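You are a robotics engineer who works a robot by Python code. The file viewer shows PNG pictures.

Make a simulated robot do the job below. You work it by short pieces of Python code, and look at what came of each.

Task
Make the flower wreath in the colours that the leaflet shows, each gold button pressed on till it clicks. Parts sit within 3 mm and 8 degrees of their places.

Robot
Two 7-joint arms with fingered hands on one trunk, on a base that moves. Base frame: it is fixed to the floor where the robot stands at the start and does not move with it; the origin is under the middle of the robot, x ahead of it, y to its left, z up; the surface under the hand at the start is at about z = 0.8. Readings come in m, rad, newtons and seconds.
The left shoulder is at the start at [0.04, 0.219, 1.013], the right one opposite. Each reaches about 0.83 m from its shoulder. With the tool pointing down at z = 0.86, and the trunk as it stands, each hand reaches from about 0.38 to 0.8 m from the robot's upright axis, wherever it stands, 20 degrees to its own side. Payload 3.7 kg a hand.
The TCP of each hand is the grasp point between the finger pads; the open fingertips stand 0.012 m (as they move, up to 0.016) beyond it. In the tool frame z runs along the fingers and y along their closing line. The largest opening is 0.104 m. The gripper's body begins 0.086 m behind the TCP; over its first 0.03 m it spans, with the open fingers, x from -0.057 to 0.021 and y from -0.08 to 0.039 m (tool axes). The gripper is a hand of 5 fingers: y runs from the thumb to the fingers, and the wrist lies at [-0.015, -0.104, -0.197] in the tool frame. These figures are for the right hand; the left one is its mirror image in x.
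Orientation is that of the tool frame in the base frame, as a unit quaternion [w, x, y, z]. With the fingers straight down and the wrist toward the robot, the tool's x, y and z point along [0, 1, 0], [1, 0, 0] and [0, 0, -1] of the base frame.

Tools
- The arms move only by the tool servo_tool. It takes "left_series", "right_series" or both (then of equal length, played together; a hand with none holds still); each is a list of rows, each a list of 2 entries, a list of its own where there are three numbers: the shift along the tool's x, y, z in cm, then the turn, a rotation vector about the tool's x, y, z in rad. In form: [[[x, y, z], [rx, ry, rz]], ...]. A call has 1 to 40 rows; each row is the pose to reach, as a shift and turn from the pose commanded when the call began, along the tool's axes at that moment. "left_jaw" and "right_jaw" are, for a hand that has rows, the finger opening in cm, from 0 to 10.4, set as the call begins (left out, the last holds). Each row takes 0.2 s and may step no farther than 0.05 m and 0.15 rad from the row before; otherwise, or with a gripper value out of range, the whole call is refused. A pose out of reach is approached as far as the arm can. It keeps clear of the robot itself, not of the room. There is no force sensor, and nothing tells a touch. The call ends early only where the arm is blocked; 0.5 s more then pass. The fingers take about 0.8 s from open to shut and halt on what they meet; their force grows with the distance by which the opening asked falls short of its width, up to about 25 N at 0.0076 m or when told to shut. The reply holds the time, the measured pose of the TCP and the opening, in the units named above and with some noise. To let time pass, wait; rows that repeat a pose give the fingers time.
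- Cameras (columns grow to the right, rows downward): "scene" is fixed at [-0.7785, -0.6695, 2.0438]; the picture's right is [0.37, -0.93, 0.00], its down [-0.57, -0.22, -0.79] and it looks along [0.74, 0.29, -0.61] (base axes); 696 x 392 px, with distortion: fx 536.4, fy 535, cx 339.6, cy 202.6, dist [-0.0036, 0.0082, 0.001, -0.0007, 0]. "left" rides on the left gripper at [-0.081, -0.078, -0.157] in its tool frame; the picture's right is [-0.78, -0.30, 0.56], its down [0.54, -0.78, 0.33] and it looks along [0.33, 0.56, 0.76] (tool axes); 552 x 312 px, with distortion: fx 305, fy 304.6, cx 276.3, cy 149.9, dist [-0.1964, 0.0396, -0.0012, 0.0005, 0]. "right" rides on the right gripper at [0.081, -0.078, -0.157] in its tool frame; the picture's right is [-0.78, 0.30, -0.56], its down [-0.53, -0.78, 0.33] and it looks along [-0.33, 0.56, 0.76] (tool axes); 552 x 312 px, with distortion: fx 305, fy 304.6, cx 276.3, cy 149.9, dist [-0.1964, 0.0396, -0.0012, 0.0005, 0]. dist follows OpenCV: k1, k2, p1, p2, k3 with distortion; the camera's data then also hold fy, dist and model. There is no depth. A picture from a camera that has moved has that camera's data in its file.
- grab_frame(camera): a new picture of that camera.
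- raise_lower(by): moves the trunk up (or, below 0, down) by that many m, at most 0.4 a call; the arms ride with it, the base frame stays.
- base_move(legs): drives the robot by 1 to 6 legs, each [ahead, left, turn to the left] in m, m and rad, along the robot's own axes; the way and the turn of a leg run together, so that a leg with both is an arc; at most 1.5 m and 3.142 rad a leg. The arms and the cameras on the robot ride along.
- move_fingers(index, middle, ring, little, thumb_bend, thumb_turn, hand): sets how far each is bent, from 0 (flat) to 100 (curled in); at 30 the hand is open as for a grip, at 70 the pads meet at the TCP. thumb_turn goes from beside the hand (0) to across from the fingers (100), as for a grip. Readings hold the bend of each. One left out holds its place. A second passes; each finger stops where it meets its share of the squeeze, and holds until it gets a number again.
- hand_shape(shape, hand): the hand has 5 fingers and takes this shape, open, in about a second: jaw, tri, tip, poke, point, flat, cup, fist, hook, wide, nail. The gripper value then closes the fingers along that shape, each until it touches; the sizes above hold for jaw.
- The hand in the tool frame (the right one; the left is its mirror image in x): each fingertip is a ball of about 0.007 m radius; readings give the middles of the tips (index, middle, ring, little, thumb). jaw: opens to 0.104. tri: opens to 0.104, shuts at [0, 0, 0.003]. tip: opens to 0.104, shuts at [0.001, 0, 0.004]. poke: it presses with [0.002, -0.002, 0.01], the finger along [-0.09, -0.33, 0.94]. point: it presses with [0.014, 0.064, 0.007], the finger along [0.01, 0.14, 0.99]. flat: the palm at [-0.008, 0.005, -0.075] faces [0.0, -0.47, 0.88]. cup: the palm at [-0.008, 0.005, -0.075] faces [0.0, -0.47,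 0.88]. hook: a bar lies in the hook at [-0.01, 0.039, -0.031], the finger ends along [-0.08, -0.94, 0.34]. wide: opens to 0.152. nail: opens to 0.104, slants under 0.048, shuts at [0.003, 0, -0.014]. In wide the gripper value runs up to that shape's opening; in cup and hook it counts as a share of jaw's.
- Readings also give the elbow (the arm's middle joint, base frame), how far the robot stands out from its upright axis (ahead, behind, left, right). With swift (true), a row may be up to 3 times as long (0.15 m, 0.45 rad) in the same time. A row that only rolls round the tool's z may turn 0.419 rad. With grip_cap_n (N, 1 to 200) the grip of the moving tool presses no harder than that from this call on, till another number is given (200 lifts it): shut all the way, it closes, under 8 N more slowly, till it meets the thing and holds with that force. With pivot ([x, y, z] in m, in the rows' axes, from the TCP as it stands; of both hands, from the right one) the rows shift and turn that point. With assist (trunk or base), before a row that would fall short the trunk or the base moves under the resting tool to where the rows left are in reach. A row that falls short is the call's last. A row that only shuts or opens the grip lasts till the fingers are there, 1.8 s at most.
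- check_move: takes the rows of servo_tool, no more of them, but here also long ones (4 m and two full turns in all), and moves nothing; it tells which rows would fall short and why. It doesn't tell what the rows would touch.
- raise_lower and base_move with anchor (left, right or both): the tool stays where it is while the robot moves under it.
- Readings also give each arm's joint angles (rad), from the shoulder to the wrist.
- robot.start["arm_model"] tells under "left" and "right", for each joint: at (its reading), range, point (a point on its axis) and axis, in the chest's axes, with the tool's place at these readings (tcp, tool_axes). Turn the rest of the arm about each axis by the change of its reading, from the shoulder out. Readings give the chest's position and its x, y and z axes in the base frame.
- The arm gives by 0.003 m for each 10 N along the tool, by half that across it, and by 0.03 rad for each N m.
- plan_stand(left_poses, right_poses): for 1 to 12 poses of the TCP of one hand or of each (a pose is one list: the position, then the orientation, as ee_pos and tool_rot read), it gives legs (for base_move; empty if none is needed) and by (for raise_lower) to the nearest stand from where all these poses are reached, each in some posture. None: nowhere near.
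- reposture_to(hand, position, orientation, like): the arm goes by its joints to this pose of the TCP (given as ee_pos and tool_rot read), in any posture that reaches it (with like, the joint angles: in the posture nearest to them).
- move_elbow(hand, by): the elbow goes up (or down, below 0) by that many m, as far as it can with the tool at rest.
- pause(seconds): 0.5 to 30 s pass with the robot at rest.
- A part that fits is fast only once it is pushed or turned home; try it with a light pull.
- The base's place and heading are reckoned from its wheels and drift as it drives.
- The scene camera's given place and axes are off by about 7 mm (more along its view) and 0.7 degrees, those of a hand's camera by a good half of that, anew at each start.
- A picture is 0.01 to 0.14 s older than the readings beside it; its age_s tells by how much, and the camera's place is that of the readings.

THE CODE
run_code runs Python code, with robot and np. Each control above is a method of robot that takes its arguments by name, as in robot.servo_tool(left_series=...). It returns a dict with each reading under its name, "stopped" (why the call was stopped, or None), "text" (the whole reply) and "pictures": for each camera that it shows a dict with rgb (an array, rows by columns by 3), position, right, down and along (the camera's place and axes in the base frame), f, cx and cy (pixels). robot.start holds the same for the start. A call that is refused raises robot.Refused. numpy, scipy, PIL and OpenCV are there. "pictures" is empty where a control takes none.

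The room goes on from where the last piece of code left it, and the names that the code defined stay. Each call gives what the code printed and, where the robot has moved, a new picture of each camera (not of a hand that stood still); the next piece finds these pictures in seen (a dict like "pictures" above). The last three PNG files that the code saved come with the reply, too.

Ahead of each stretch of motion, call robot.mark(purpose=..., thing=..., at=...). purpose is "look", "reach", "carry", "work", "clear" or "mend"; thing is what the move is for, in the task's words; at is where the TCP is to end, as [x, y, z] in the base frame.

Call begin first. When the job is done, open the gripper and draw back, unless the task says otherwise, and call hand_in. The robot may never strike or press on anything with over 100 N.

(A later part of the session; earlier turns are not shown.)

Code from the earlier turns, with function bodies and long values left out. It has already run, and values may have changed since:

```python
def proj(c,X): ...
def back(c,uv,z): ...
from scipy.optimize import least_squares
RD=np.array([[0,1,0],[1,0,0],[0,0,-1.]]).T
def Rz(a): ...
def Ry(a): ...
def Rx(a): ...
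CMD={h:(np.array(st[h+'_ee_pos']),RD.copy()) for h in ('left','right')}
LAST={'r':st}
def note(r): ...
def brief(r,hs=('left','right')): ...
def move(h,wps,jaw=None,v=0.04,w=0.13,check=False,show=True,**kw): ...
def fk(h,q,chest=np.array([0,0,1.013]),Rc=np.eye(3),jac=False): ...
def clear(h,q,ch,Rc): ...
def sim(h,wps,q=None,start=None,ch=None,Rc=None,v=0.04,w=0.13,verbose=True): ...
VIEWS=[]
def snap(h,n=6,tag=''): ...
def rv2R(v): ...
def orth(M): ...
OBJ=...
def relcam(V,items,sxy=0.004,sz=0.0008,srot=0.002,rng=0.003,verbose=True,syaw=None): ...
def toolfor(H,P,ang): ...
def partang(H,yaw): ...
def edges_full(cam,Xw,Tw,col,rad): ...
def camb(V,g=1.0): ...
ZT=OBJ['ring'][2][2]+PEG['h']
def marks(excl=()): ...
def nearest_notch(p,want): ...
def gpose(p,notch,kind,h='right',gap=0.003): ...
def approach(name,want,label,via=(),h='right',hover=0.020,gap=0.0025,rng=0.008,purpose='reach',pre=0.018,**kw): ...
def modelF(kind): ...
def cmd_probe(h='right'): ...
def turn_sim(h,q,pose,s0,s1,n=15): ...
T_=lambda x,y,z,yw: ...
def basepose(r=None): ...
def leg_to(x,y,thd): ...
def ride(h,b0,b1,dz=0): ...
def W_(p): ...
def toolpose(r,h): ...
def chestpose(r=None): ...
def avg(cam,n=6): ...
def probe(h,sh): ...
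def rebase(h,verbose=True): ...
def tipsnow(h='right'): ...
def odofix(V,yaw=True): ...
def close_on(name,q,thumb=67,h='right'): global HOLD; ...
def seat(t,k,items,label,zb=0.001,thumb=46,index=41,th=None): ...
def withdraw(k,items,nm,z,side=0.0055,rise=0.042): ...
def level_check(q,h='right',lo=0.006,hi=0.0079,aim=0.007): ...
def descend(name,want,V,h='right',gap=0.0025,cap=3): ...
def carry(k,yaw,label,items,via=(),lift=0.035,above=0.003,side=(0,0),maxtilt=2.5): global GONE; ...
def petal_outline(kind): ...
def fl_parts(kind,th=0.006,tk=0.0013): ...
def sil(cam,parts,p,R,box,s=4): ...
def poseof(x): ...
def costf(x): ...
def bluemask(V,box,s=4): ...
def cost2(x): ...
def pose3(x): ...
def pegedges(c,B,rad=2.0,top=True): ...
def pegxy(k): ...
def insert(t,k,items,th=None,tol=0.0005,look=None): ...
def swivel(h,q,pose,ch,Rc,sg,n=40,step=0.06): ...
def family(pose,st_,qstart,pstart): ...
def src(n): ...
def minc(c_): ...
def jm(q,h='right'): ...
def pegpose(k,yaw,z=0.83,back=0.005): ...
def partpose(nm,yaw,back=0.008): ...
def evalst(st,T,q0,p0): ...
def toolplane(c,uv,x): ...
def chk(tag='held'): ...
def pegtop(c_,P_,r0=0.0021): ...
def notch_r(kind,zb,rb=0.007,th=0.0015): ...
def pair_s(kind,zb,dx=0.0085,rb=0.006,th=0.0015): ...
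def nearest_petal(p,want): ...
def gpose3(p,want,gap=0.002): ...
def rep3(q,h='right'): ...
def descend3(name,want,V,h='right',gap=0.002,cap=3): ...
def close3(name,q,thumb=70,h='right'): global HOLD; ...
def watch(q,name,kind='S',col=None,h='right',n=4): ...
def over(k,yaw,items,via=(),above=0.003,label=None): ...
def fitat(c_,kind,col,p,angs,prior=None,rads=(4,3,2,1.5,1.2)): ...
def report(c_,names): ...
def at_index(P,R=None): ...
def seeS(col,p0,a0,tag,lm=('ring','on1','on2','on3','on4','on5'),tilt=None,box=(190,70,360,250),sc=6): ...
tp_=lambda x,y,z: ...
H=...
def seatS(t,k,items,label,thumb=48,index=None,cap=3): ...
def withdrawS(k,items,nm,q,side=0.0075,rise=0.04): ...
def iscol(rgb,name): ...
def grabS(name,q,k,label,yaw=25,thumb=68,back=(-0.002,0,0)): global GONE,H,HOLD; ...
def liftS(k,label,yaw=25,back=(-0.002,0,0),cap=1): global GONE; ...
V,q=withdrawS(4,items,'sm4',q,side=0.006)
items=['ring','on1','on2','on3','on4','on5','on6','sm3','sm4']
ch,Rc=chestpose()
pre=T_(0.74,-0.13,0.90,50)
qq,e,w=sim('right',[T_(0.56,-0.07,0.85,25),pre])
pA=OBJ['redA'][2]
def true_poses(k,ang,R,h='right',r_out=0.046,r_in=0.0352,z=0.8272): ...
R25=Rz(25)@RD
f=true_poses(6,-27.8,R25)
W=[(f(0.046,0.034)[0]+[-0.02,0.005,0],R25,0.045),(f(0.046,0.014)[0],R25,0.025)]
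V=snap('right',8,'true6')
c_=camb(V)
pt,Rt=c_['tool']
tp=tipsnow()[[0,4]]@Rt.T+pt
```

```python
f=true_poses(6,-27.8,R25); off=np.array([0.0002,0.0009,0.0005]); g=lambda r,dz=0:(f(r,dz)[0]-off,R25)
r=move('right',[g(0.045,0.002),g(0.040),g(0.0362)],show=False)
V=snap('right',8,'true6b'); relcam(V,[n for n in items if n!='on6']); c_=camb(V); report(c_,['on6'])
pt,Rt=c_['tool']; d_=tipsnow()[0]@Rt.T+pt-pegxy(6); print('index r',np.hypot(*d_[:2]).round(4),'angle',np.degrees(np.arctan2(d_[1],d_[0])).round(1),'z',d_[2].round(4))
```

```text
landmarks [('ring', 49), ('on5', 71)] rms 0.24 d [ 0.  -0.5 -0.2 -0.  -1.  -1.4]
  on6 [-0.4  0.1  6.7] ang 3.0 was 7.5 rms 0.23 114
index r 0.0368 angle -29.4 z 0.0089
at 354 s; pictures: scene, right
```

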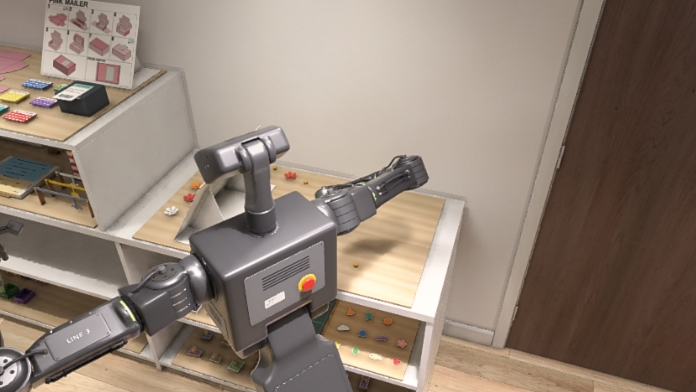

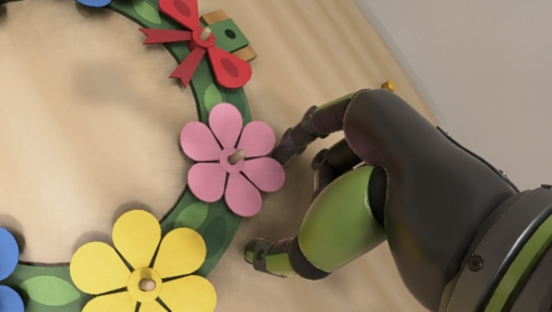

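```python
def grasp_pose(p,notch,ti,tt,ri,gap,zi,pitch=0,span=0.071):
    off=np.degrees(np.arctan2(ti[0]-tt[0],span)); R=Rz(notch)@Rx(ROLL[0])@Rz(-off)@Ry(pitch)@RD; u=Rz(notch)[:,0]
    return p[:3]+u*(ri+gap)+[0,0,zi]-R@ti,R
ROLL=[10.0]
tgA=gpose(pA,nearest_notch(pA,0),'S',gap=0.0018); hp1=(np.array([0.70,0.015,0.872]),Rz(8)@Rx(6)@RD)
W=[g(0.040),g(0.048,0.004),g(0.052,0.028),(hp1[0],hp1[1],0.045)]
qq,e,w=sim('right',W); b0=basepose(); ch,Rc=chestpose()
q2_,ch2,Rc2=turn_sim('right',qq,hp1,(ch[0],ch[1],58,ch[2]),(-0.005,ch[1]+0.31,58,ch[2]))
q3,e3,w3=sim('right',[(tgA[0]+[0,-0.005,0.03],tgA[1]),tgA],q=q2_,start=hp1,ch=ch2,Rc=Rc2)
q4,e4,w4=sim('right',[(tgA[0]+[-0.01,-0.03,0.035],tgA[1]),(pegpose(6,25,0.85)[0],Rz(32)@Rx(10)@Rz(-7)@RD)],q=q3,start=tgA,ch=ch2,Rc=Rc2); print(jm(q4).round(2))
if max(e,e3,e4)<0.002 and w3['leaf']>0.015:
    robot.mark(purpose='reach',thing='small red flower',at=tgA[0].tolist())
    r=move('right',W); V=snap('right',6,'after true6'); relcam(V,[n for n in items if n!='on6']); report(camb(V),['on6'])
    r=note(robot.base_move(legs=[leg_to(-0.007,b0[1]+0.31,58)],anchor='right')); b1=basepose(); ride('left',b0,b1); brief(r,('right',)); rebase('right')
    V=snap('right',8,'stand D'); relcam(V,marks(['on6']),sxy=0.02,syaw=0.02,rng=0.01)
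```

```text
right err 0.0001 {'leaf': 0.159, 'wall': 0.158, 'box': 0.547, 'body': 0.194, 'table': 0.115, 'cam': 0.059} q [ 1.18  1.09 -1.51  1.34  0.8  -0.98  1.47] elbow [ 0.5   -0.294  1.159]
  turn err 0.0 {'leaf': 0.159, 'wall': 0.158, 'box': 0.547, 'body': 0.2, 'table': 0.153, 'cam': 0.059} [ 0.97  1.85 -1.69  1.7   0.8  -0.42  1.44]
right err 0.0001 {'leaf': 0.026, 'wall': 0.045, 'box': 0.387, 'body': 0.206, 'table': 0.101, 'cam': 0.059} q [ 1.03  1.22 -1.54  0.98  1.06 -0.62  1.34] elbow [ 0.506 -0.03   1.153]
right err 0.0001 {'leaf': 0.04, 'wall': 0.05, 'box': 0.402, 'body': 0.189, 'table': 0.119, 'cam': 0.059} q [ 1.17  2.2  -2.14  2.02  0.09 -0.12  1.72] elbow [ 0.34  -0.251  1.276]
[1.79 0.36 0.42 0.49 2.77 1.89 1.29]
t 356.2 stopped None base [-0.0184, -0.2053, 1.011] chest [-0.0176, -0.2027, 1.2173]
  right [0.69839764 0.01368346 0.8711    ] err mm [-1.6 -1.3 -0.9] rot err [-0.002  0.005 -0.001] w 0.0541 elbow [0.4993, -0.3045, 1.1639] q [1.216, 1.103, -1.553, 1.354, 0.812, -0.972, 1.485]
no landmarks
t 362.8 stopped None base [-0.0064, 0.1121, 1.016] chest [-0.0082, 0.1107, 1.2178]
  right [0.69838524 0.02308345 0.8712    ] err mm [-1.6  8.1 -0.8] rot err [-0.001 -0.001  0.008] w 0.0541 elbow [0.4316, -0.1869, 1.2522] q [1.03, 1.859, -1.737, 1.7, 0.808, -0.426, 1.41]
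right rebase n 9 res 0.0004 vs CMD [-2.1  9.  -1.1] [-0.      0.0006  0.0064] vs measured [-0.5  1.  -0.3] [ 0.0011  0.0012 -0.0012]
  landmarks [('redA', 118)] rms 0.2 d [ 1.1 -5.5 -0.1 -0.1  0.2  5.3]
at 363 s; pictures: scene, right, left
```

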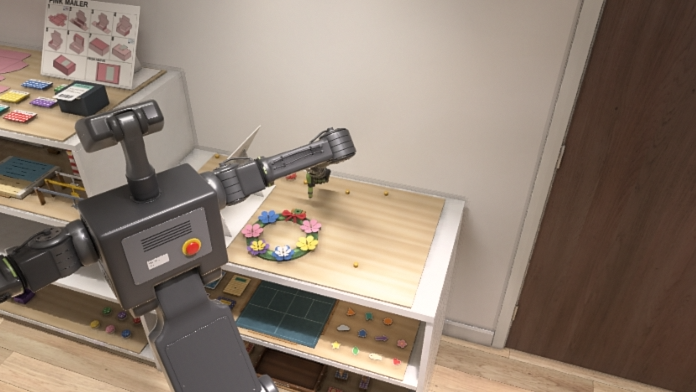

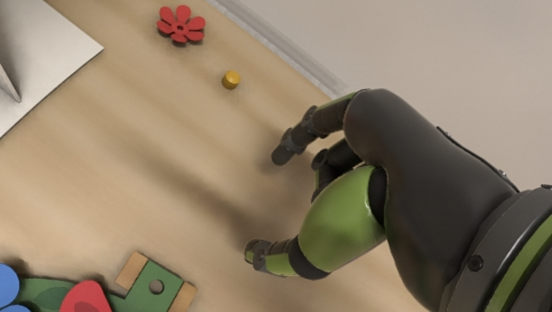

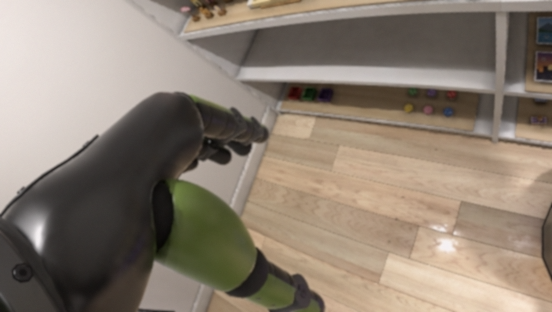

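```python
OBJ['on6'][2][3]=np.radians(3.0); OBJ['on6'][2][:2]=pegxy(6)[:2]+[-0.0003,0.0001]
V.pop('d',None); relcam(V,['redA'],sxy=0.02,rng=0.01); odofix(V,yaw=False)
V,q=approach('redA',0,'small red flower',gap=0.0018); print(CMD['right'][0],toolpose(LAST['r'],'right')[0],LAST['r']['right_bend'])
```

```text
landmarks [('redA', 118)] rms 0.2 d [ 0.3 -4.9 -0.1 -0.2  0.2  0.3]
  ODO [0.0019 0.0024 0.    ] 0.076
right err 0.0001 {'leaf': 0.018, 'wall': 0.045, 'box': 0.387, 'body': 0.207, 'table': 0.101, 'cam': 0.059} q [ 1.06  1.22 -1.6   0.98  1.08 -0.6   1.35] elbow [ 0.506 -0.028  1.157]
t 364.5 stopped None base [-0.0064, 0.1119, 1.016] chest [-0.008, 0.1109, 1.2188]
  right [0.81441224 0.16623216 0.8389    ] err mm [ 0.2 -1.6 -2.1] rot err [0.    0.001 0.003] w 0.0541 elbow [0.5029, -0.0389, 1.1632] q [1.056, 1.267, -1.534, 1.031, 1.066, -0.649, 1.326]
no landmarks
   redA [0.8187 0.1698 0.8144] 31.4 rms 0.34 118 d [0. 0. 0. 0. 0. 0.] tips [(0.0291, 32.5, 0.0204), (0.0389, 26.0, 0.0233)]
  tips [[0.0075, 0.0322, 0.0045], [-0.0102, -0.0075, -0.0576], [-0.0004, -0.0364, 0.0027]]
  free fit [-0.7  0.6  2. ]
no landmarks
  at [0.8182 0.1703 0.8156] axis [-0.003 -0.002  1.   ] ang 31.4 rms 0.34 114 in tool [0.0024 0.0027 0.0062] 
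  tips [[0.0065, 0.0321, 0.0053], [-0.0004, -0.0356, 0.0027]] r,z [[0.0297, 0.0008], [0.0383, 0.0039]]
  hub depth in the tool 0.0062
[0.81379446 0.16757545 0.82164207] [0.8160125  0.16603427 0.8214    ] [50.0, 100.0, 100.0, 100.0, 49.0, 100.0]
at 366 s; pictures: scene, right, a.png
```

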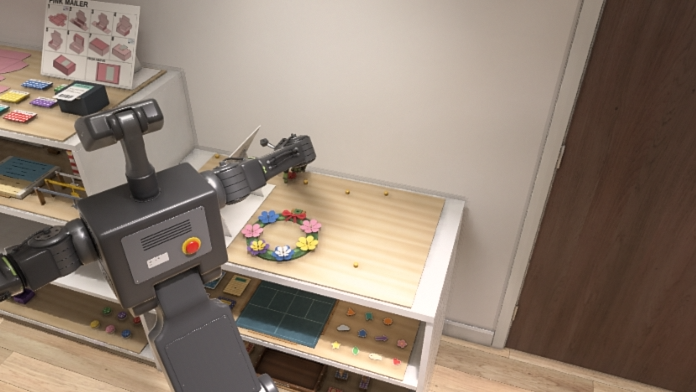

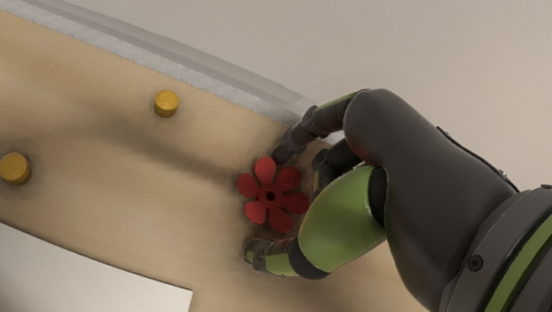

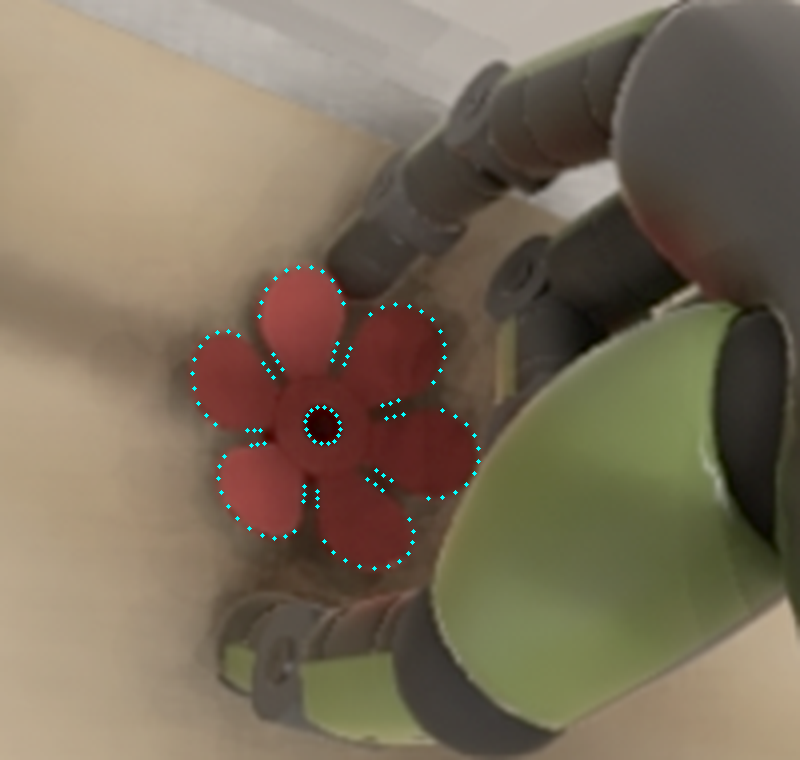

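```python
V,q=grabS('redA',q,6,'small red flower',back=(-0.002,-0.002,0))
```

```text
no landmarks
  at [0.8225 0.1699 0.8156] axis [ 0.008 -0.038  0.999] ang 32.5 rms 0.35 101 in tool [0.0024 0.007  0.006 ] 
  tips [[0.0065, 0.0321, 0.0053], [-0.0018, -0.0193, 0.0031]] r,z [[0.0255, 0.001], [0.0266, 0.0026]]
   t 367.4 span 0.0521 [50.0, 100.0, 100.0, 100.0, 57.0, 100.0] [0.0068, 0.0321, 0.0051] [-0.0015, -0.0246, 0.0035]
no landmarks
  at [0.8214 0.1684 0.823 ] axis [ 0.002 -0.057  0.998] ang 32.1 rms 0.35 101 in tool [0.0025 0.0084 0.0064] 
  tips [[0.0066, 0.0331, 0.0053], [-0.0016, -0.0183, 0.0031]] r,z [[0.025, 0.0012], [0.0271, 0.0032]]
  tilt change 1.2 [0.2 1.4 0.4] [50.0, 100.0, 100.0, 100.0, 62.0, 100.0]
368.9 [0.0074, 0.0331, 0.0048] [-0.0004, -0.0184, 0.0024]
at 369 s; pictures: scene, right, a.png
```

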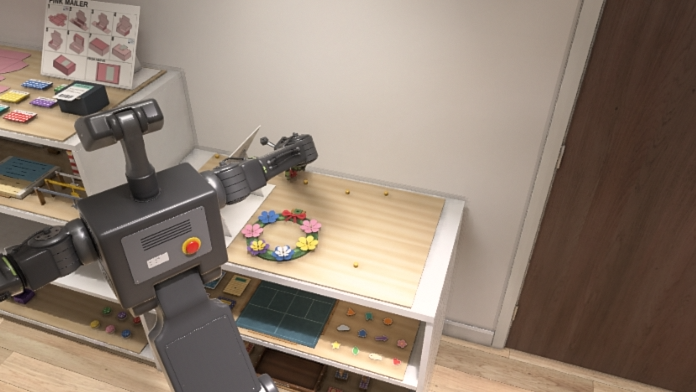

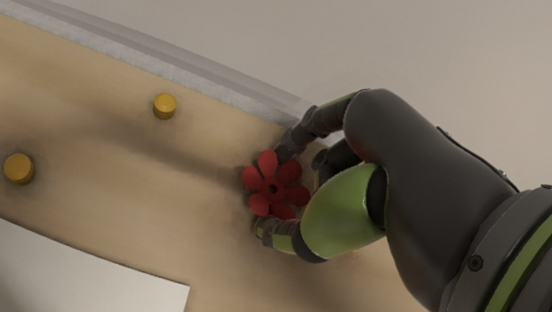

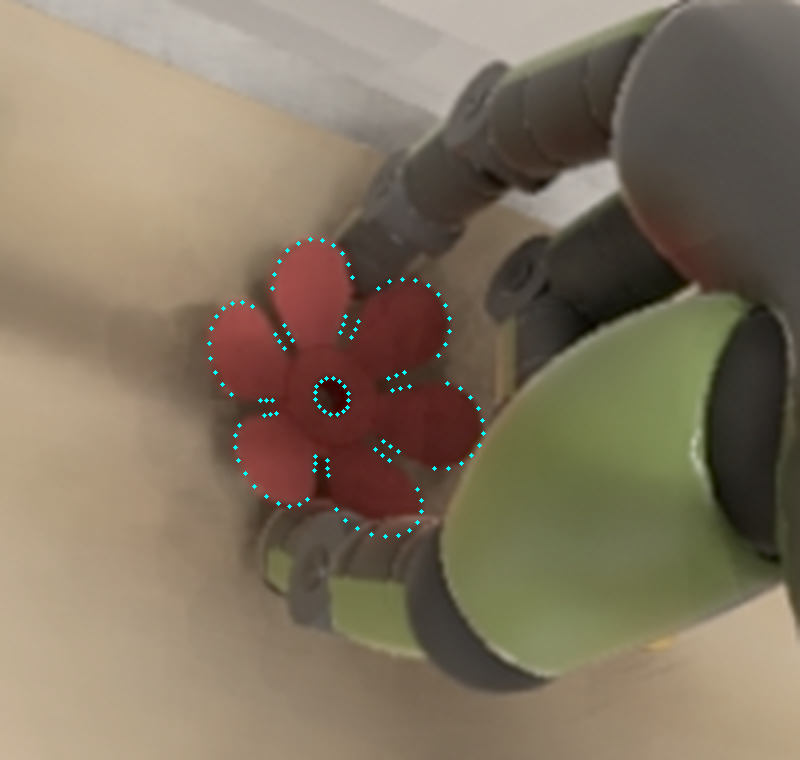

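```python
p_,R_=CMD['right']
W=[(p_+[-0.006,-0.005,0.007],R_),(p_+[-0.06,-0.04,0.028],Rz(8)@R_,0.02)]; sim('right',W)
r=move('right',W,show=False)
V,q=chk(); print(r['time_s'],r['right_fingertips'][0],r['right_fingertips'][4])
def trackD(cam,kind,col,p,R,rads=(1.5,1.2),prior=None,sd=0.4):
    Xf,Tf=modelF(kind); p=np.array(p,float); dl=0.0
    for rad in rads:
        ok,e,n=edges_full(cam,Xf@R.T+p,Tf@R.T,col,rad)
        if ok.sum()<12: return None
        def f(x):
            r=((proj(cam,Xf[ok]@(rv2R(x[3:6])@R).T+p+x[:3])-e[ok])*n[ok]).sum(1)+x[6]
            return np.concatenate([r,x[:3]*20,x[3:6]*0.5,[x[6]/sd*0.3]]+([prior(p+x[:3],rv2R(x[3:6])@R)] if prior else []))
        s=least_squares(f,np.r_[np.zeros(6),dl],loss='soft_l1',f_scale=0.3,x_scale=[1e-3]*3+[.03]*3+[0.3]); p=p+s.x[:3]; R=rv2R(s.x[3:6])@R; dl=s.x[6]
    return dict(p=p,R=R,ok=ok,e=e,n=n,dl=dl,rms=np.sqrt(np.mean(s.fun[:ok.sum()]**2)))
for V_ in VIEWS[196:]:
    nm=V_['tag']
    if nm in('yelS','whA','redA','yelS close') and V_['id'] not in range(199,200):
        c2=camb(V_); pt,Rt=c2['tool']; col=OBJ[nm[:4].strip()][1] if nm!='whA' else 'white'; zt=0.8144 if V_['r']['time_s']<310 or nm!='yelS' else 0.8214
        u=np.array([252,203]) if pt[2]-zt>0.015 else np.array([271,195]); q0=fitat(c2,'S',col,back(c2,u,zt),range(0,60,12),rads=(6,4,3,2,1.5,1.2))
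        if q0 is None or q0['ok'].sum()<90: continue
        q1=trackD(c2,'S',col,q0['p'],q0['R']); print(V_['id'],nm,'height %.0f'%((pt[2]-zt)*1e3),'plain dz %.1f'%((q0['p'][2]-zt)*1e3),'with bleed dz %.1f'%((q1['p'][2]-zt)*1e3),'bleed %.2f rms %.2f/%.2f'%(q1['dl'],q0['rms'],q1['rms']))
```

```text
right err 0.0 {'leaf': 0.034, 'wall': 0.053, 'box': 0.394, 'body': 0.212, 'table': 0.116, 'cam': 0.059} q [ 1.04  1.53 -1.6   1.44  0.93 -0.59  1.45] elbow [ 0.485 -0.11   1.206]
no landmarks
  at [0.7591 0.1298 0.8527] axis [ 0.032 -0.07   0.997] ang 40.2 rms 0.31 102 in tool [0.0031 0.0079 0.0054] 
  tips [[0.0071, 0.0327, 0.0054], [-0.0009, -0.0187, 0.0032]] r,z [[0.0251, 0.0004], [0.0269, 0.0017]]
  tilt change 1.4 [ 0.5 -0.5 -1. ] [50.0, 100.0, 100.0, 100.0, 62.0, 100.0]
370.5 [0.0074, 0.0331, 0.0048] [-0.0004, -0.0184, 0.0024]
197 yelS height 28 plain dz -0.2 with bleed dz 0.2 bleed -0.08 rms 0.20/0.19
198 yelS close height 28 plain dz -0.3 with bleed dz 0.2 bleed -0.08 rms 0.19/0.18
200 yelS height 7 plain dz 1.0 with bleed dz 0.9 bleed 0.02 rms 0.22/0.22
203 yelS height 46 plain dz 0.2 with bleed dz 0.4 bleed -0.02 rms 0.21/0.21
206 yelS height 8 plain dz 1.6 with bleed dz 1.7 bleed -0.03 rms 0.23/0.23
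209 yelS height 39 plain dz 0.6 with bleed dz 0.9 bleed -0.04 rms 0.22/0.22
210 yelS height 26 plain dz 0.9 with bleed dz 1.1 bleed -0.03 rms 0.20/0.20
211 yelS height 7 plain dz -0.1 with bleed dz 0.1 bleed -0.05 rms 0.23/0.22
222 yelS height 24 plain dz 0.6 with bleed dz 0.7 bleed -0.01 rms 0.21/0.21
223 yelS height 9 plain dz -0.0 with bleed dz -0.0 bleed 0.00 rms 0.22/0.22
224 yelS height 8 plain dz -0.3 with bleed dz 0.4 bleed -0.05 rms 0.27/0.30
235 yelS height 33 plain dz 0.4 with bleed dz 0.5 bleed -0.02 rms 0.18/0.18
236 yelS height 7 plain dz -0.1 with bleed dz -0.0 bleed -0.01 rms 0.26/0.26
237 yelS height 6 plain dz -0.0 with bleed dz 0.0 bleed -0.02 rms 0.22/0.22
249 whA height 26 plain dz 0.3 with bleed dz -0.1 bleed 0.08 rms 0.25/0.25
250 whA height 26 plain dz 0.4 with bleed dz -0.1 bleed 0.09 rms 0.25/0.25
251 whA height 7 plain dz 1.3 with bleed dz 1.0 bleed 0.04 rms 0.26/0.26
265 redA height 25 plain dz 2.3 with bleed dz 3.1 bleed -0.13 rms 0.28/0.28
266 redA height 7 plain dz 1.2 with bleed dz 2.2 bleed -0.19 rms 0.34/0.32
at 370 s; pictures: scene, right, a.png
```

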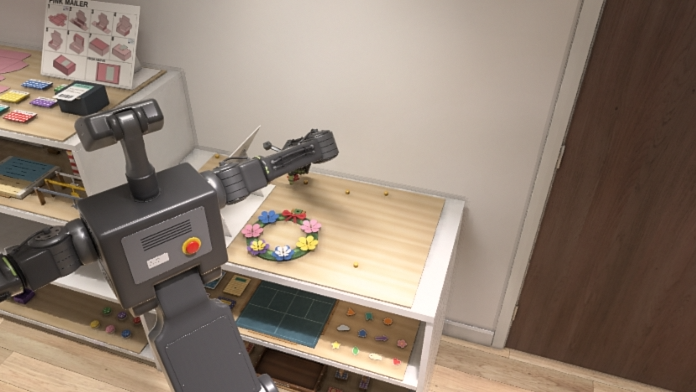

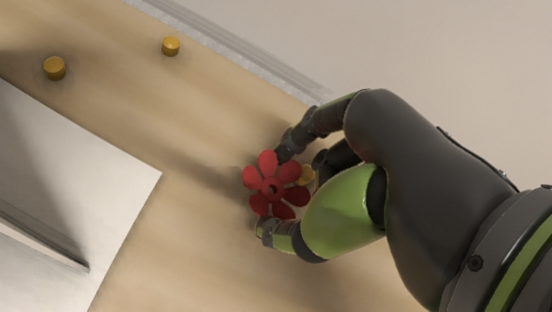

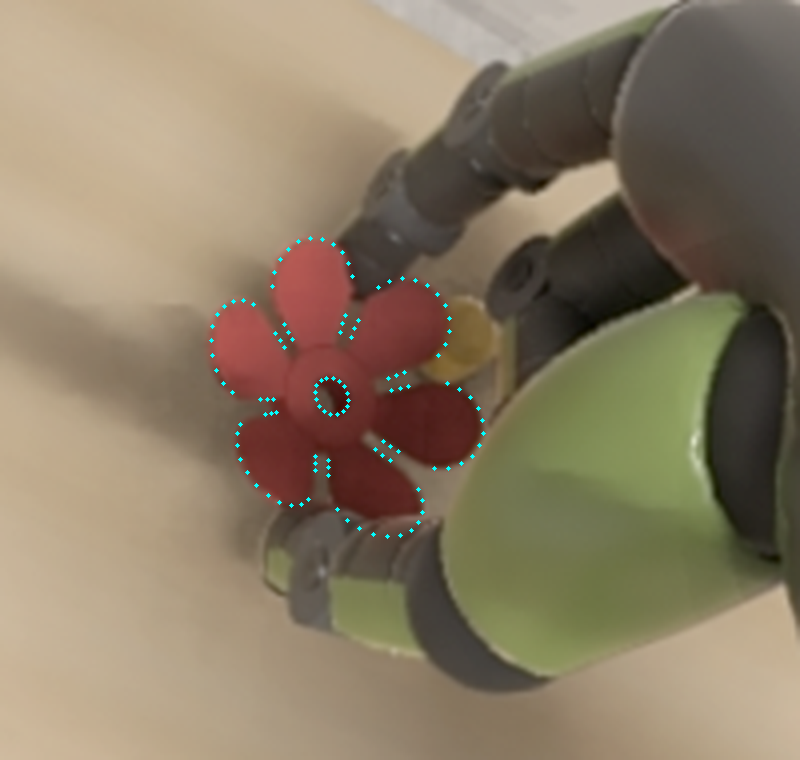

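```python
H.update(pt=(q['pt']+H['pt'])/2,Rt=orth(q['Rt']+H['Rt'])); p_,R_=CMD['right']
for k_,yw in ((6,25),(6,-35),(6,85),(1,25)):
    tg,Rg=toolfor(H,np.r_[pegxy(k_)[:2],ZT+0.009],partang(H,yw)); print(k_,yw)
    q4,e,w=sim('right',[(tg+[0.01,0.01,0.016],Rg),(tg-[0,0,0.012],Rg)]); J=fk('right',q4,*chestpose(),True)[3]; J[3:]*=0.25; print('   jm',jm(q4).round(2),'sv',np.linalg.svd(J)[1][-2:].round(3))
```

```text
6 25
right err 0.0001 {'leaf': 0.084, 'wall': 0.134, 'box': 0.465, 'body': 0.186, 'table': 0.122, 'cam': 0.059} q [ 1.27  2.22 -2.22  2.04  0.05 -0.23  1.68] elbow [ 0.334 -0.254  1.265]
   jm [1.7  0.35 0.34 0.47 2.81 1.78 1.32] sv [0.112 0.074]
6 -35
right err 0.0001 {'leaf': 0.073, 'wall': 0.138, 'box': 0.452, 'body': 0.21, 'table': 0.122, 'cam': 0.059} q [ 0.9   1.88 -1.93  2.25  0.36 -1.16  2.68] elbow [ 0.428 -0.187  1.267]
   jm [2.06 0.68 0.64 0.26 2.5  0.85 0.33] sv [0.115 0.084]
6 85
right err 0.0001 {'leaf': 0.082, 'wall': 0.118, 'box': 0.462, 'body': 0.193, 'table': 0.122, 'cam': 0.05} q [ 1.65  2.16 -2.22  1.59  2.31 -0.86 -1.45] elbow [ 0.348 -0.249  1.198]
   jm [1.32 0.4  0.35 0.92 0.55 1.15 1.55] sv [0.162 0.085]
1 25
right err 0.0001 {'leaf': 0.064, 'wall': 0.139, 'box': 0.442, 'body': 0.208, 'table': 0.122, 'cam': 0.059} q [ 0.95  1.76 -1.83  2.2   0.13 -0.72  1.96] elbow [ 0.45  -0.165  1.243]
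   jm [2.01 0.8  0.73 0.32 2.74 1.29 1.04] sv [0.111 0.06 ]
at 370 s; pictures: none, as the robot has not moved
```

```python
p_,R_=CMD['right']
V,t=over(6,25,items,via=[(p_+[-0.012,-0.010,0.006],R_),(p_+[-0.038,-0.032,0.012],Rz(4)@R_)],label='small red flower')
```

```text
right err 0.0001 {'leaf': 0.069, 'wall': 0.119, 'box': 0.449, 'body': 0.183, 'table': 0.114, 'cam': 0.059} q [ 1.32  2.22 -2.27  2.02  0.09 -0.23  1.62] elbow [ 0.331 -0.257  1.254]
t 373.4 stopped None base [-0.0064, 0.1119, 1.016] chest [-0.0098, 0.11, 1.2214]
  right [ 0.54069061 -0.04492918  0.8527    ] err mm [ 0.8  0.5 -0.2] rot err [-0.005  0.001 -0.001] w 0.0375 elbow [0.3234, -0.2579, 1.2696] q [1.237, 2.246, -2.164, 2.066, 0.232, -0.225, 1.515]
  landmarks [('ring', 62), ('on1', 107), ('on2', 43), ('on4', 19), ('on5', 52), ('on6', 49), ('sm4', 20)] rms 0.24 d [ 0.8 -1.2  0.1 -1.2 -0.3  0.9]
  hub-peg [ 1.8  -0.93 29.57] bottom [ 1.73 -0.87 23.57] rigid [ 1.56 -0.91 29.5 ] axis [ 0.013 -0.01   1.   ] rms 0.31 109 tips [(0.0252, 35.3, 0.0013), (0.0271, 25.6, 0.0029)]
   in-hand shift mm [-0.11  0.21 -0.09] tilt change 1.07 ang 62.3
  offs [ 1.73 -0.87 23.57]
at 373 s; pictures: scene, right, a.png
```

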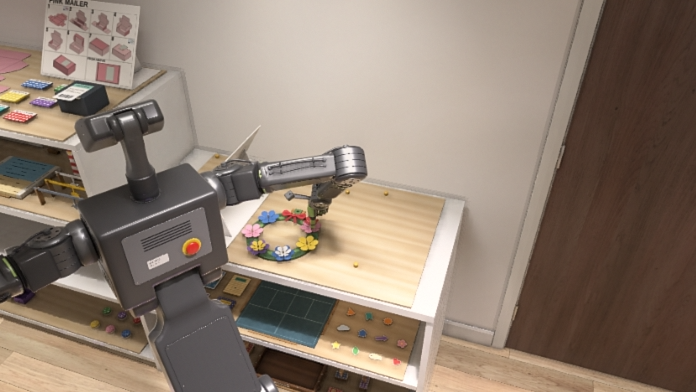

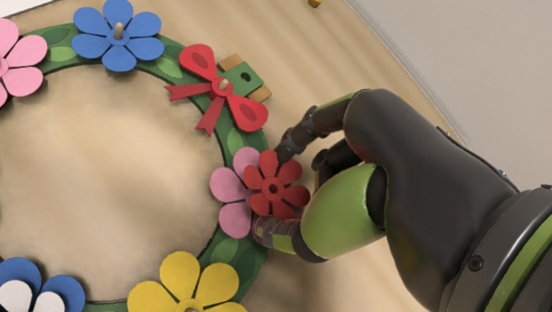

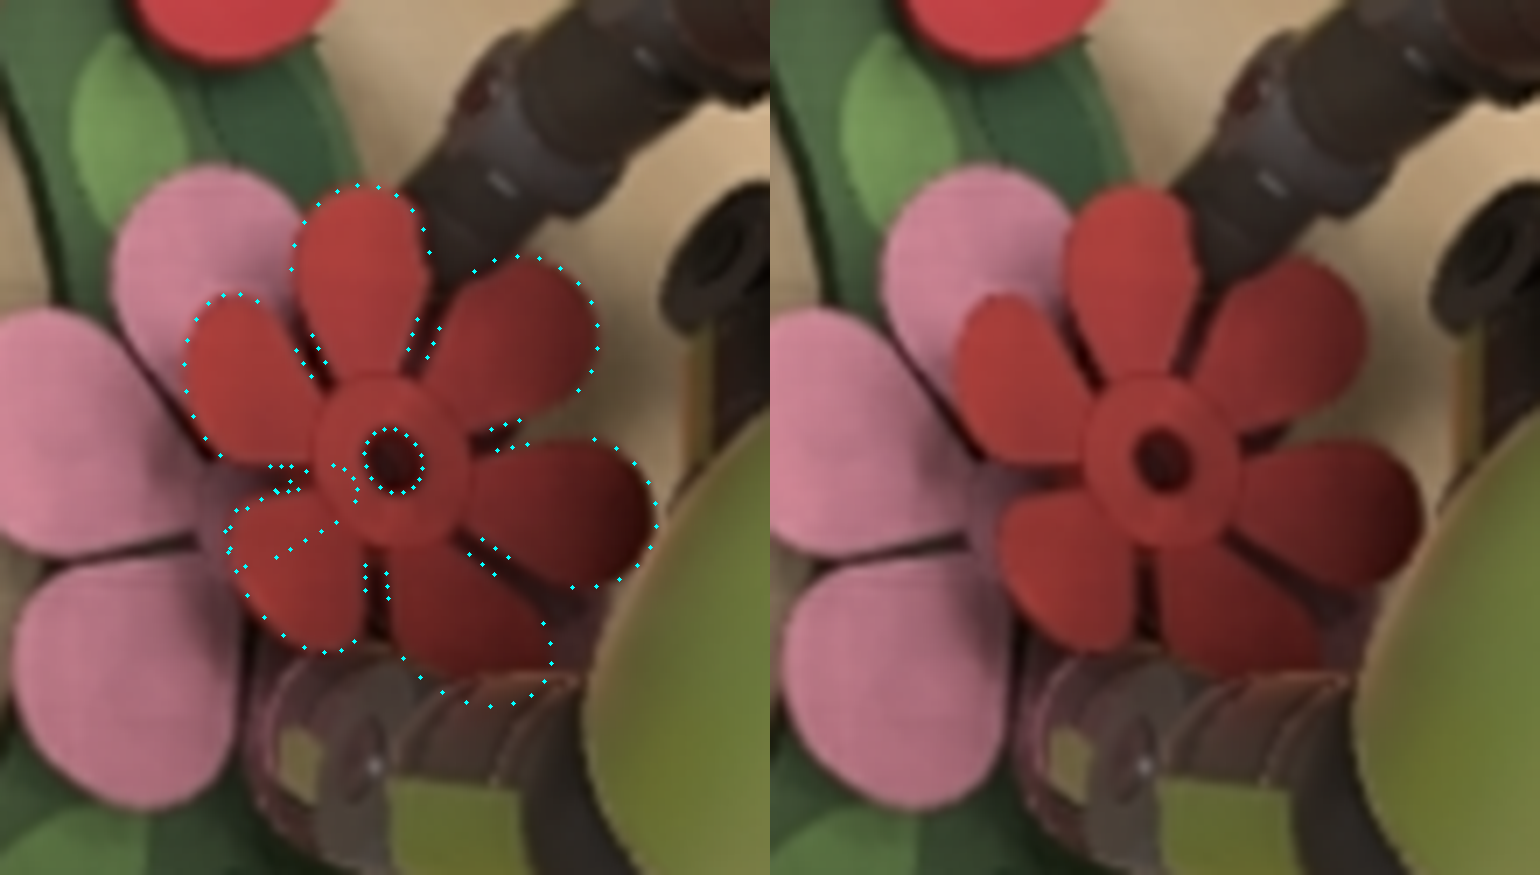

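```python
V,t=insert(t,6,items)
if t is not None and t['entered']:
    V,q=seatS(t,6,items,'small red flower')
```

```text
landmarks [('ring', 62), ('on1', 106), ('on2', 46), ('on4', 19), ('on5', 52), ('on6', 42), ('sm4', 22)] rms 0.25 d [ 1.4 -0.6  0.4 -1.4 -0.4  0.5]
  hub-peg [ 1.07 -0.32 27.67] bottom [ 0.98 -0.27 21.67] rigid [ 0.93 -0.3  27.88] axis [ 0.016 -0.009  1.   ] rms 0.3 107 tips [(0.0243, 35.4, 0.0013), (0.028, 26.1, 0.0028)]
   in-hand shift mm [-0.09  0.12  0.2 ] tilt change 0.21 ang 62.3
  landmarks [('ring', 61), ('on1', 105), ('on2', 47), ('on4', 23), ('on5', 54), ('on6', 41), ('sm4', 22)] rms 0.25 d [ 1.4 -0.1  0.2 -1.2 -0.6  0.9]
  hub-peg [-0.06  0.26 27.65] bottom [-0.17  0.32 21.65] rigid [ 0.1   0.24 27.38] axis [ 0.018 -0.009  1.   ] rms 0.31 107 tips [(0.0242, 34.1, 0.0012), (0.028, 27.3, 0.0026)]
   in-hand shift mm [ 0.12 -0.15 -0.26] tilt change 0.15 ang 62.2
  landmarks [('ring', 62), ('on1', 102), ('on2', 46), ('on4', 18), ('on5', 52), ('on6', 40), ('sm4', 22)] rms 0.25 d [ 1.6 -0.7  0.8 -1.1 -0.5  1.1]
  hub-peg [ 0.56 -0.01 24.62] bottom [ 0.49  0.08 18.62] rigid [ 0.28  0.05 25.01] axis [ 0.012 -0.015  1.   ] rms 0.36 110 tips [(0.0241, 36.3, 0.0009), (0.0282, 25.5, 0.0027)]
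   in-hand shift mm [-0.21  0.24  0.37] tilt change 0.49 ang 62.1
ENTERED
  room 8.6 down 8.6
  landmarks [('ring', 61), ('on1', 91), ('on2', 41), ('on4', 18), ('on5', 52), ('on6', 36), ('sm4', 19)] rms 0.26 d [ 0.5 -1.1  1.  -1.5  0.1  1.4]
  hub-peg [-0.26  0.19 18.09] bottom [-0.33  0.45 12.1 ] rigid [-0.18 -0.26 17.26] axis [ 0.011 -0.043  0.999] rms 0.4 108 tips [(0.0233, 34.8, -0.0013), (0.0277, 28.2, -0.0004)]
   in-hand shift mm [ 0.53  0.09 -0.78] tilt change 1.98 ang 61.9
  open 377.3 [50.0, 100.0, 100.0, 100.0, 57.0, 100.0] [0.0071, 0.0332, 0.005] [0.0011, -0.0311, 0.0043]
  rel peg [-0.35  0.24 16.14] axis [-0.112 -0.05   0.992] ang 60.4 rms 0.4 111 tips [(0.0247, 35.7, -0.0018), (0.0396, 24.9, 0.0066)]
at 377 s; pictures: scene, right, a.png, b.png
```

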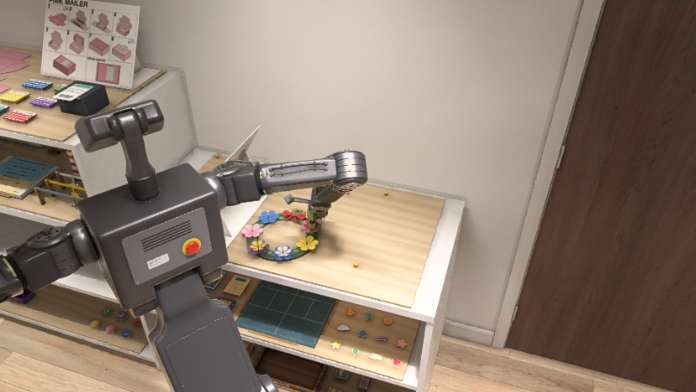

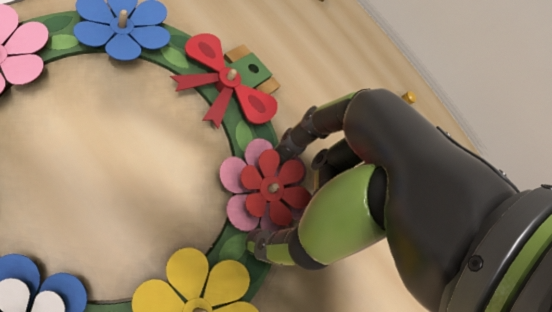

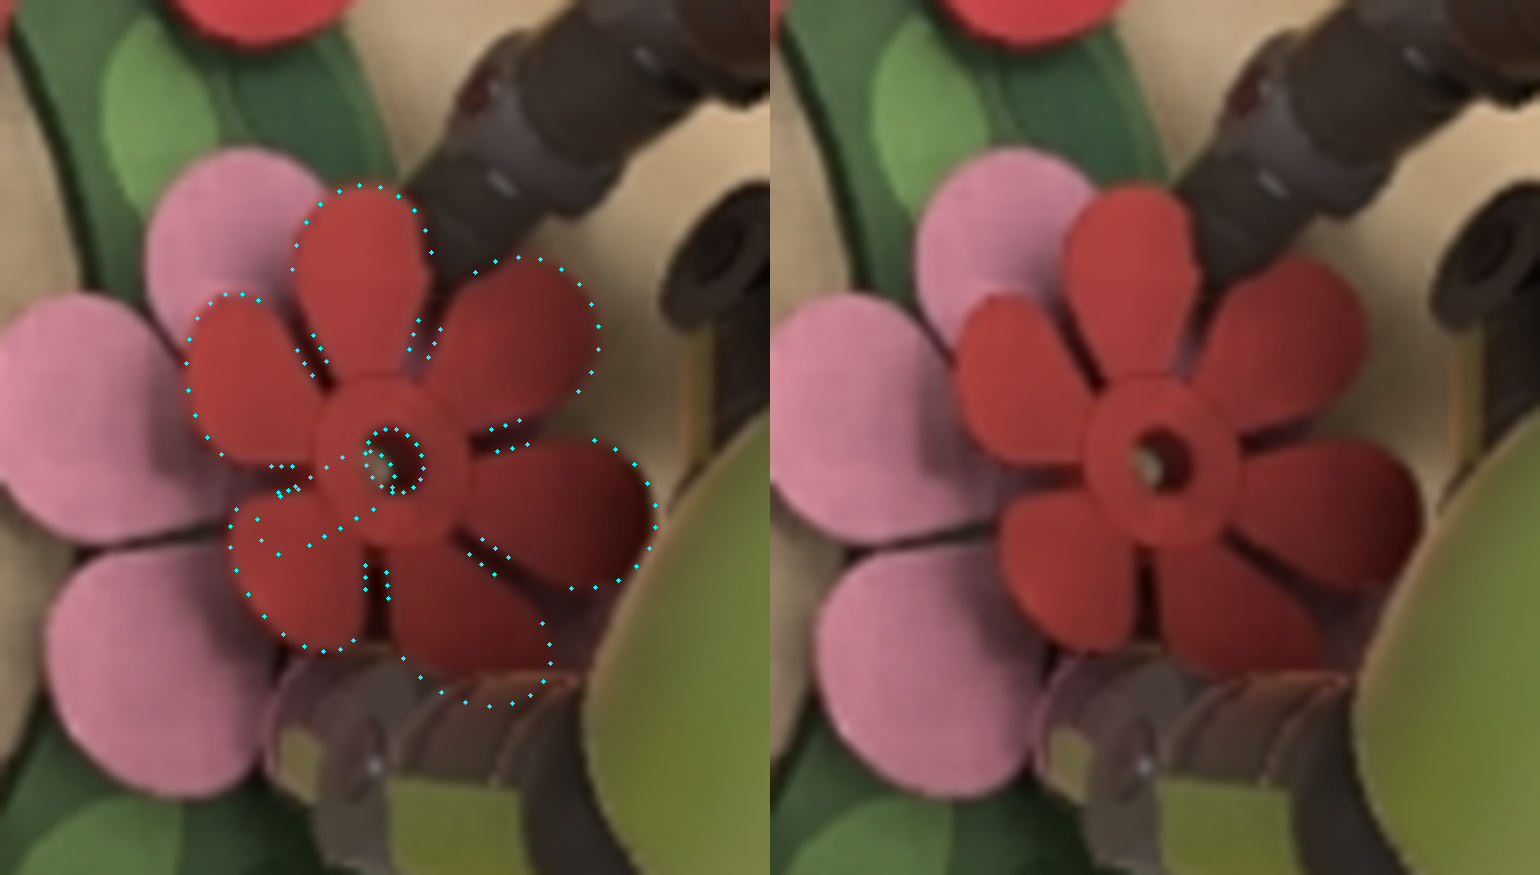

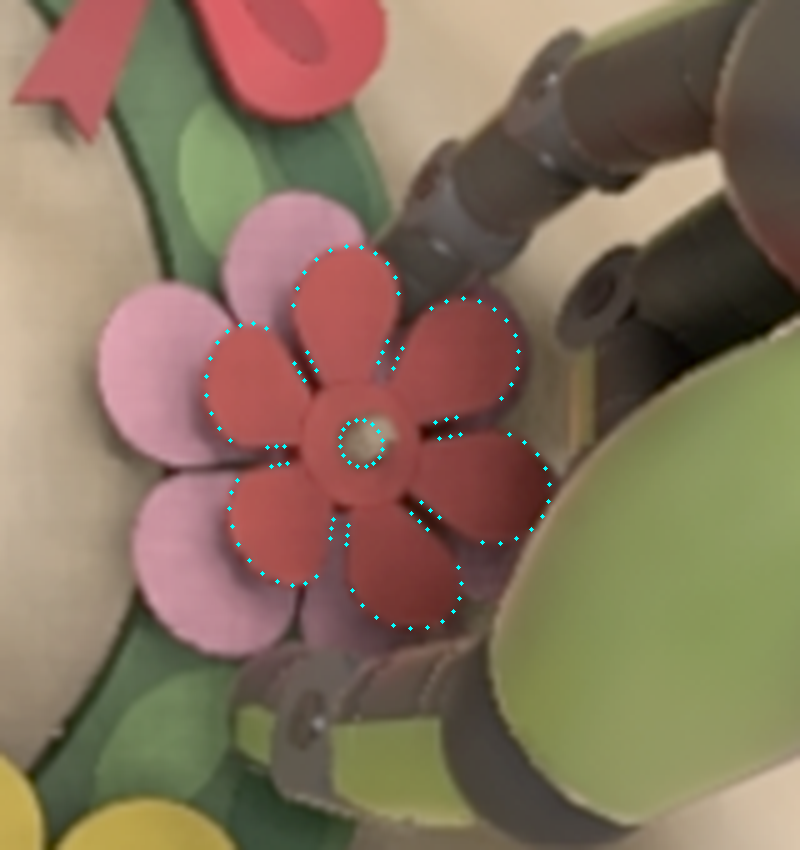

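```python
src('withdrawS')
V,q=withdrawS(6,items,'sm6',q,side=0.006)
print(q if not isinstance(q,dict) else {k:q[k] for k in q if k in('pt','rms','n')})
```

```text
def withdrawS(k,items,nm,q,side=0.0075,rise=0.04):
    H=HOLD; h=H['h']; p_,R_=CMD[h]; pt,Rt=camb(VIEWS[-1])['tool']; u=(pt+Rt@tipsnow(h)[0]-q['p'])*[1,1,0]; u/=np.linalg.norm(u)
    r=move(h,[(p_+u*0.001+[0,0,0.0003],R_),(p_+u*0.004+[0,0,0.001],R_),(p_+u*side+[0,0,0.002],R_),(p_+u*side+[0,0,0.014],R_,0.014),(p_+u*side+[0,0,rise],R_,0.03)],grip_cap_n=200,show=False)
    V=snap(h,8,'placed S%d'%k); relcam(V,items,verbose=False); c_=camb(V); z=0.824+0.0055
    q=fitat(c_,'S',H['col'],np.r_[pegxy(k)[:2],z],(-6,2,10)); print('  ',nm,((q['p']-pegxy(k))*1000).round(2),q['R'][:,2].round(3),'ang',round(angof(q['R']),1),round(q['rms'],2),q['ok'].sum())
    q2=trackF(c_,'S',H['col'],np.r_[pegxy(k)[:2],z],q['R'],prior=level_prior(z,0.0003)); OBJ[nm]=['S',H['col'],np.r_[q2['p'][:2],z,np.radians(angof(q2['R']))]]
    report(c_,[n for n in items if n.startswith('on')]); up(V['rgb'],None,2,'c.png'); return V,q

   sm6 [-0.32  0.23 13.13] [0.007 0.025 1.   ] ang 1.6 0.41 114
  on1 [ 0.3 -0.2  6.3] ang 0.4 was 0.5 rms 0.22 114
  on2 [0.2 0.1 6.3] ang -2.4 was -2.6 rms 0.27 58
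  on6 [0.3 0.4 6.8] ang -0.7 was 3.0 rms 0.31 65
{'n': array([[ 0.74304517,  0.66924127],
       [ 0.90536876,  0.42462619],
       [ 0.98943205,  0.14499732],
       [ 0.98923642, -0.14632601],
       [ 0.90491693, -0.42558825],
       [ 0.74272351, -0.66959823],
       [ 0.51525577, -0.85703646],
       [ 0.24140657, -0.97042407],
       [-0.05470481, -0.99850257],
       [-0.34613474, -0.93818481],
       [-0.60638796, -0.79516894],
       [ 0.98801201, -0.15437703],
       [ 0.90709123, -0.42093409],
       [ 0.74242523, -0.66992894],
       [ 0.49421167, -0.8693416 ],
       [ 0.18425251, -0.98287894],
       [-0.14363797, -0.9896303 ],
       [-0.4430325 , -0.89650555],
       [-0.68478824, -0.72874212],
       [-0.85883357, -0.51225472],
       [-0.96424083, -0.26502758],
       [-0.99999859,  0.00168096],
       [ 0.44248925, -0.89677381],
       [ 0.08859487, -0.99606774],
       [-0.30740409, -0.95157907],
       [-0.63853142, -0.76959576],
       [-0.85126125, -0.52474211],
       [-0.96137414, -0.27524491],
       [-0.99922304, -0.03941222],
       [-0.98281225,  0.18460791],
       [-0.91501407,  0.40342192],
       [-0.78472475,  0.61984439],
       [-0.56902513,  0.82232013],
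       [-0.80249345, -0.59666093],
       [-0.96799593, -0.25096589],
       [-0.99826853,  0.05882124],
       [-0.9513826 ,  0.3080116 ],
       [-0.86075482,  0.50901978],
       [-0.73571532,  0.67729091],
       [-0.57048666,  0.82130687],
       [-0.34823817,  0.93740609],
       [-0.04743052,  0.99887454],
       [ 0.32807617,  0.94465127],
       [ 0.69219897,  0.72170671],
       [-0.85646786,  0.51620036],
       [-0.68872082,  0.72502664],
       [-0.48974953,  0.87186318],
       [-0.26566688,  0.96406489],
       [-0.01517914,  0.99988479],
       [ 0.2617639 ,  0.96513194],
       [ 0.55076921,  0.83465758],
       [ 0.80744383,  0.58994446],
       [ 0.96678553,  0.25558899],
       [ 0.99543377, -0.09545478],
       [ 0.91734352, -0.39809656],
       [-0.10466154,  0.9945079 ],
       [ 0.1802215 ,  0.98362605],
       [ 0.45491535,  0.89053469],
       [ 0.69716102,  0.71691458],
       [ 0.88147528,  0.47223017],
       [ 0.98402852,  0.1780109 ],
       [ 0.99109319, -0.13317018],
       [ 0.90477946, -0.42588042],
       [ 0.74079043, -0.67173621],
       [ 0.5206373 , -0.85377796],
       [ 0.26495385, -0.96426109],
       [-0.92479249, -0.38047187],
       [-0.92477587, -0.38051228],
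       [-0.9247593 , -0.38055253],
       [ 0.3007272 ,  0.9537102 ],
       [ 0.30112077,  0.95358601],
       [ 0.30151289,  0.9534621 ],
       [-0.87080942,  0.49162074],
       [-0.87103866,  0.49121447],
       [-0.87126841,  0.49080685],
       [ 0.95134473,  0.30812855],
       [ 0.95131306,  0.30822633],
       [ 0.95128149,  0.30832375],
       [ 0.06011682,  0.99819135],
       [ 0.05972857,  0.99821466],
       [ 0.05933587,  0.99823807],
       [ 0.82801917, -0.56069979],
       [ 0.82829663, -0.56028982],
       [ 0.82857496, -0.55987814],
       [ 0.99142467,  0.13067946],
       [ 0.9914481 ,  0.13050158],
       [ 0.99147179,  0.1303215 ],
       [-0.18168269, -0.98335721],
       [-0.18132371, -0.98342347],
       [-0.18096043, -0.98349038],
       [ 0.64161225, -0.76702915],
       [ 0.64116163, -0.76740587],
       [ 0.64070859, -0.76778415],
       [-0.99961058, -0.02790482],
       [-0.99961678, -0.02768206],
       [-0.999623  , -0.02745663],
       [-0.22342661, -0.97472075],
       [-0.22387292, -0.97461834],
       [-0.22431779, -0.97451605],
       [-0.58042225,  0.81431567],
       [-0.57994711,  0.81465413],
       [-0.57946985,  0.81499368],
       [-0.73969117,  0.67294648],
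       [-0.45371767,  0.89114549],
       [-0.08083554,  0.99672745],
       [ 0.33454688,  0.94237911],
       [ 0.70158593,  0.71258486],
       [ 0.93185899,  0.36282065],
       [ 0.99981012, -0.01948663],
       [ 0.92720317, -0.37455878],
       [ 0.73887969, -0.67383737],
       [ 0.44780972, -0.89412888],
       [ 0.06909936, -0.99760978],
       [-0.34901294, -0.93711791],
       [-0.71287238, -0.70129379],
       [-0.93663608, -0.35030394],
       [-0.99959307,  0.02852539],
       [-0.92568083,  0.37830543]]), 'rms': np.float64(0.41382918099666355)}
at 379 s; pictures: scene, right, c.png
```

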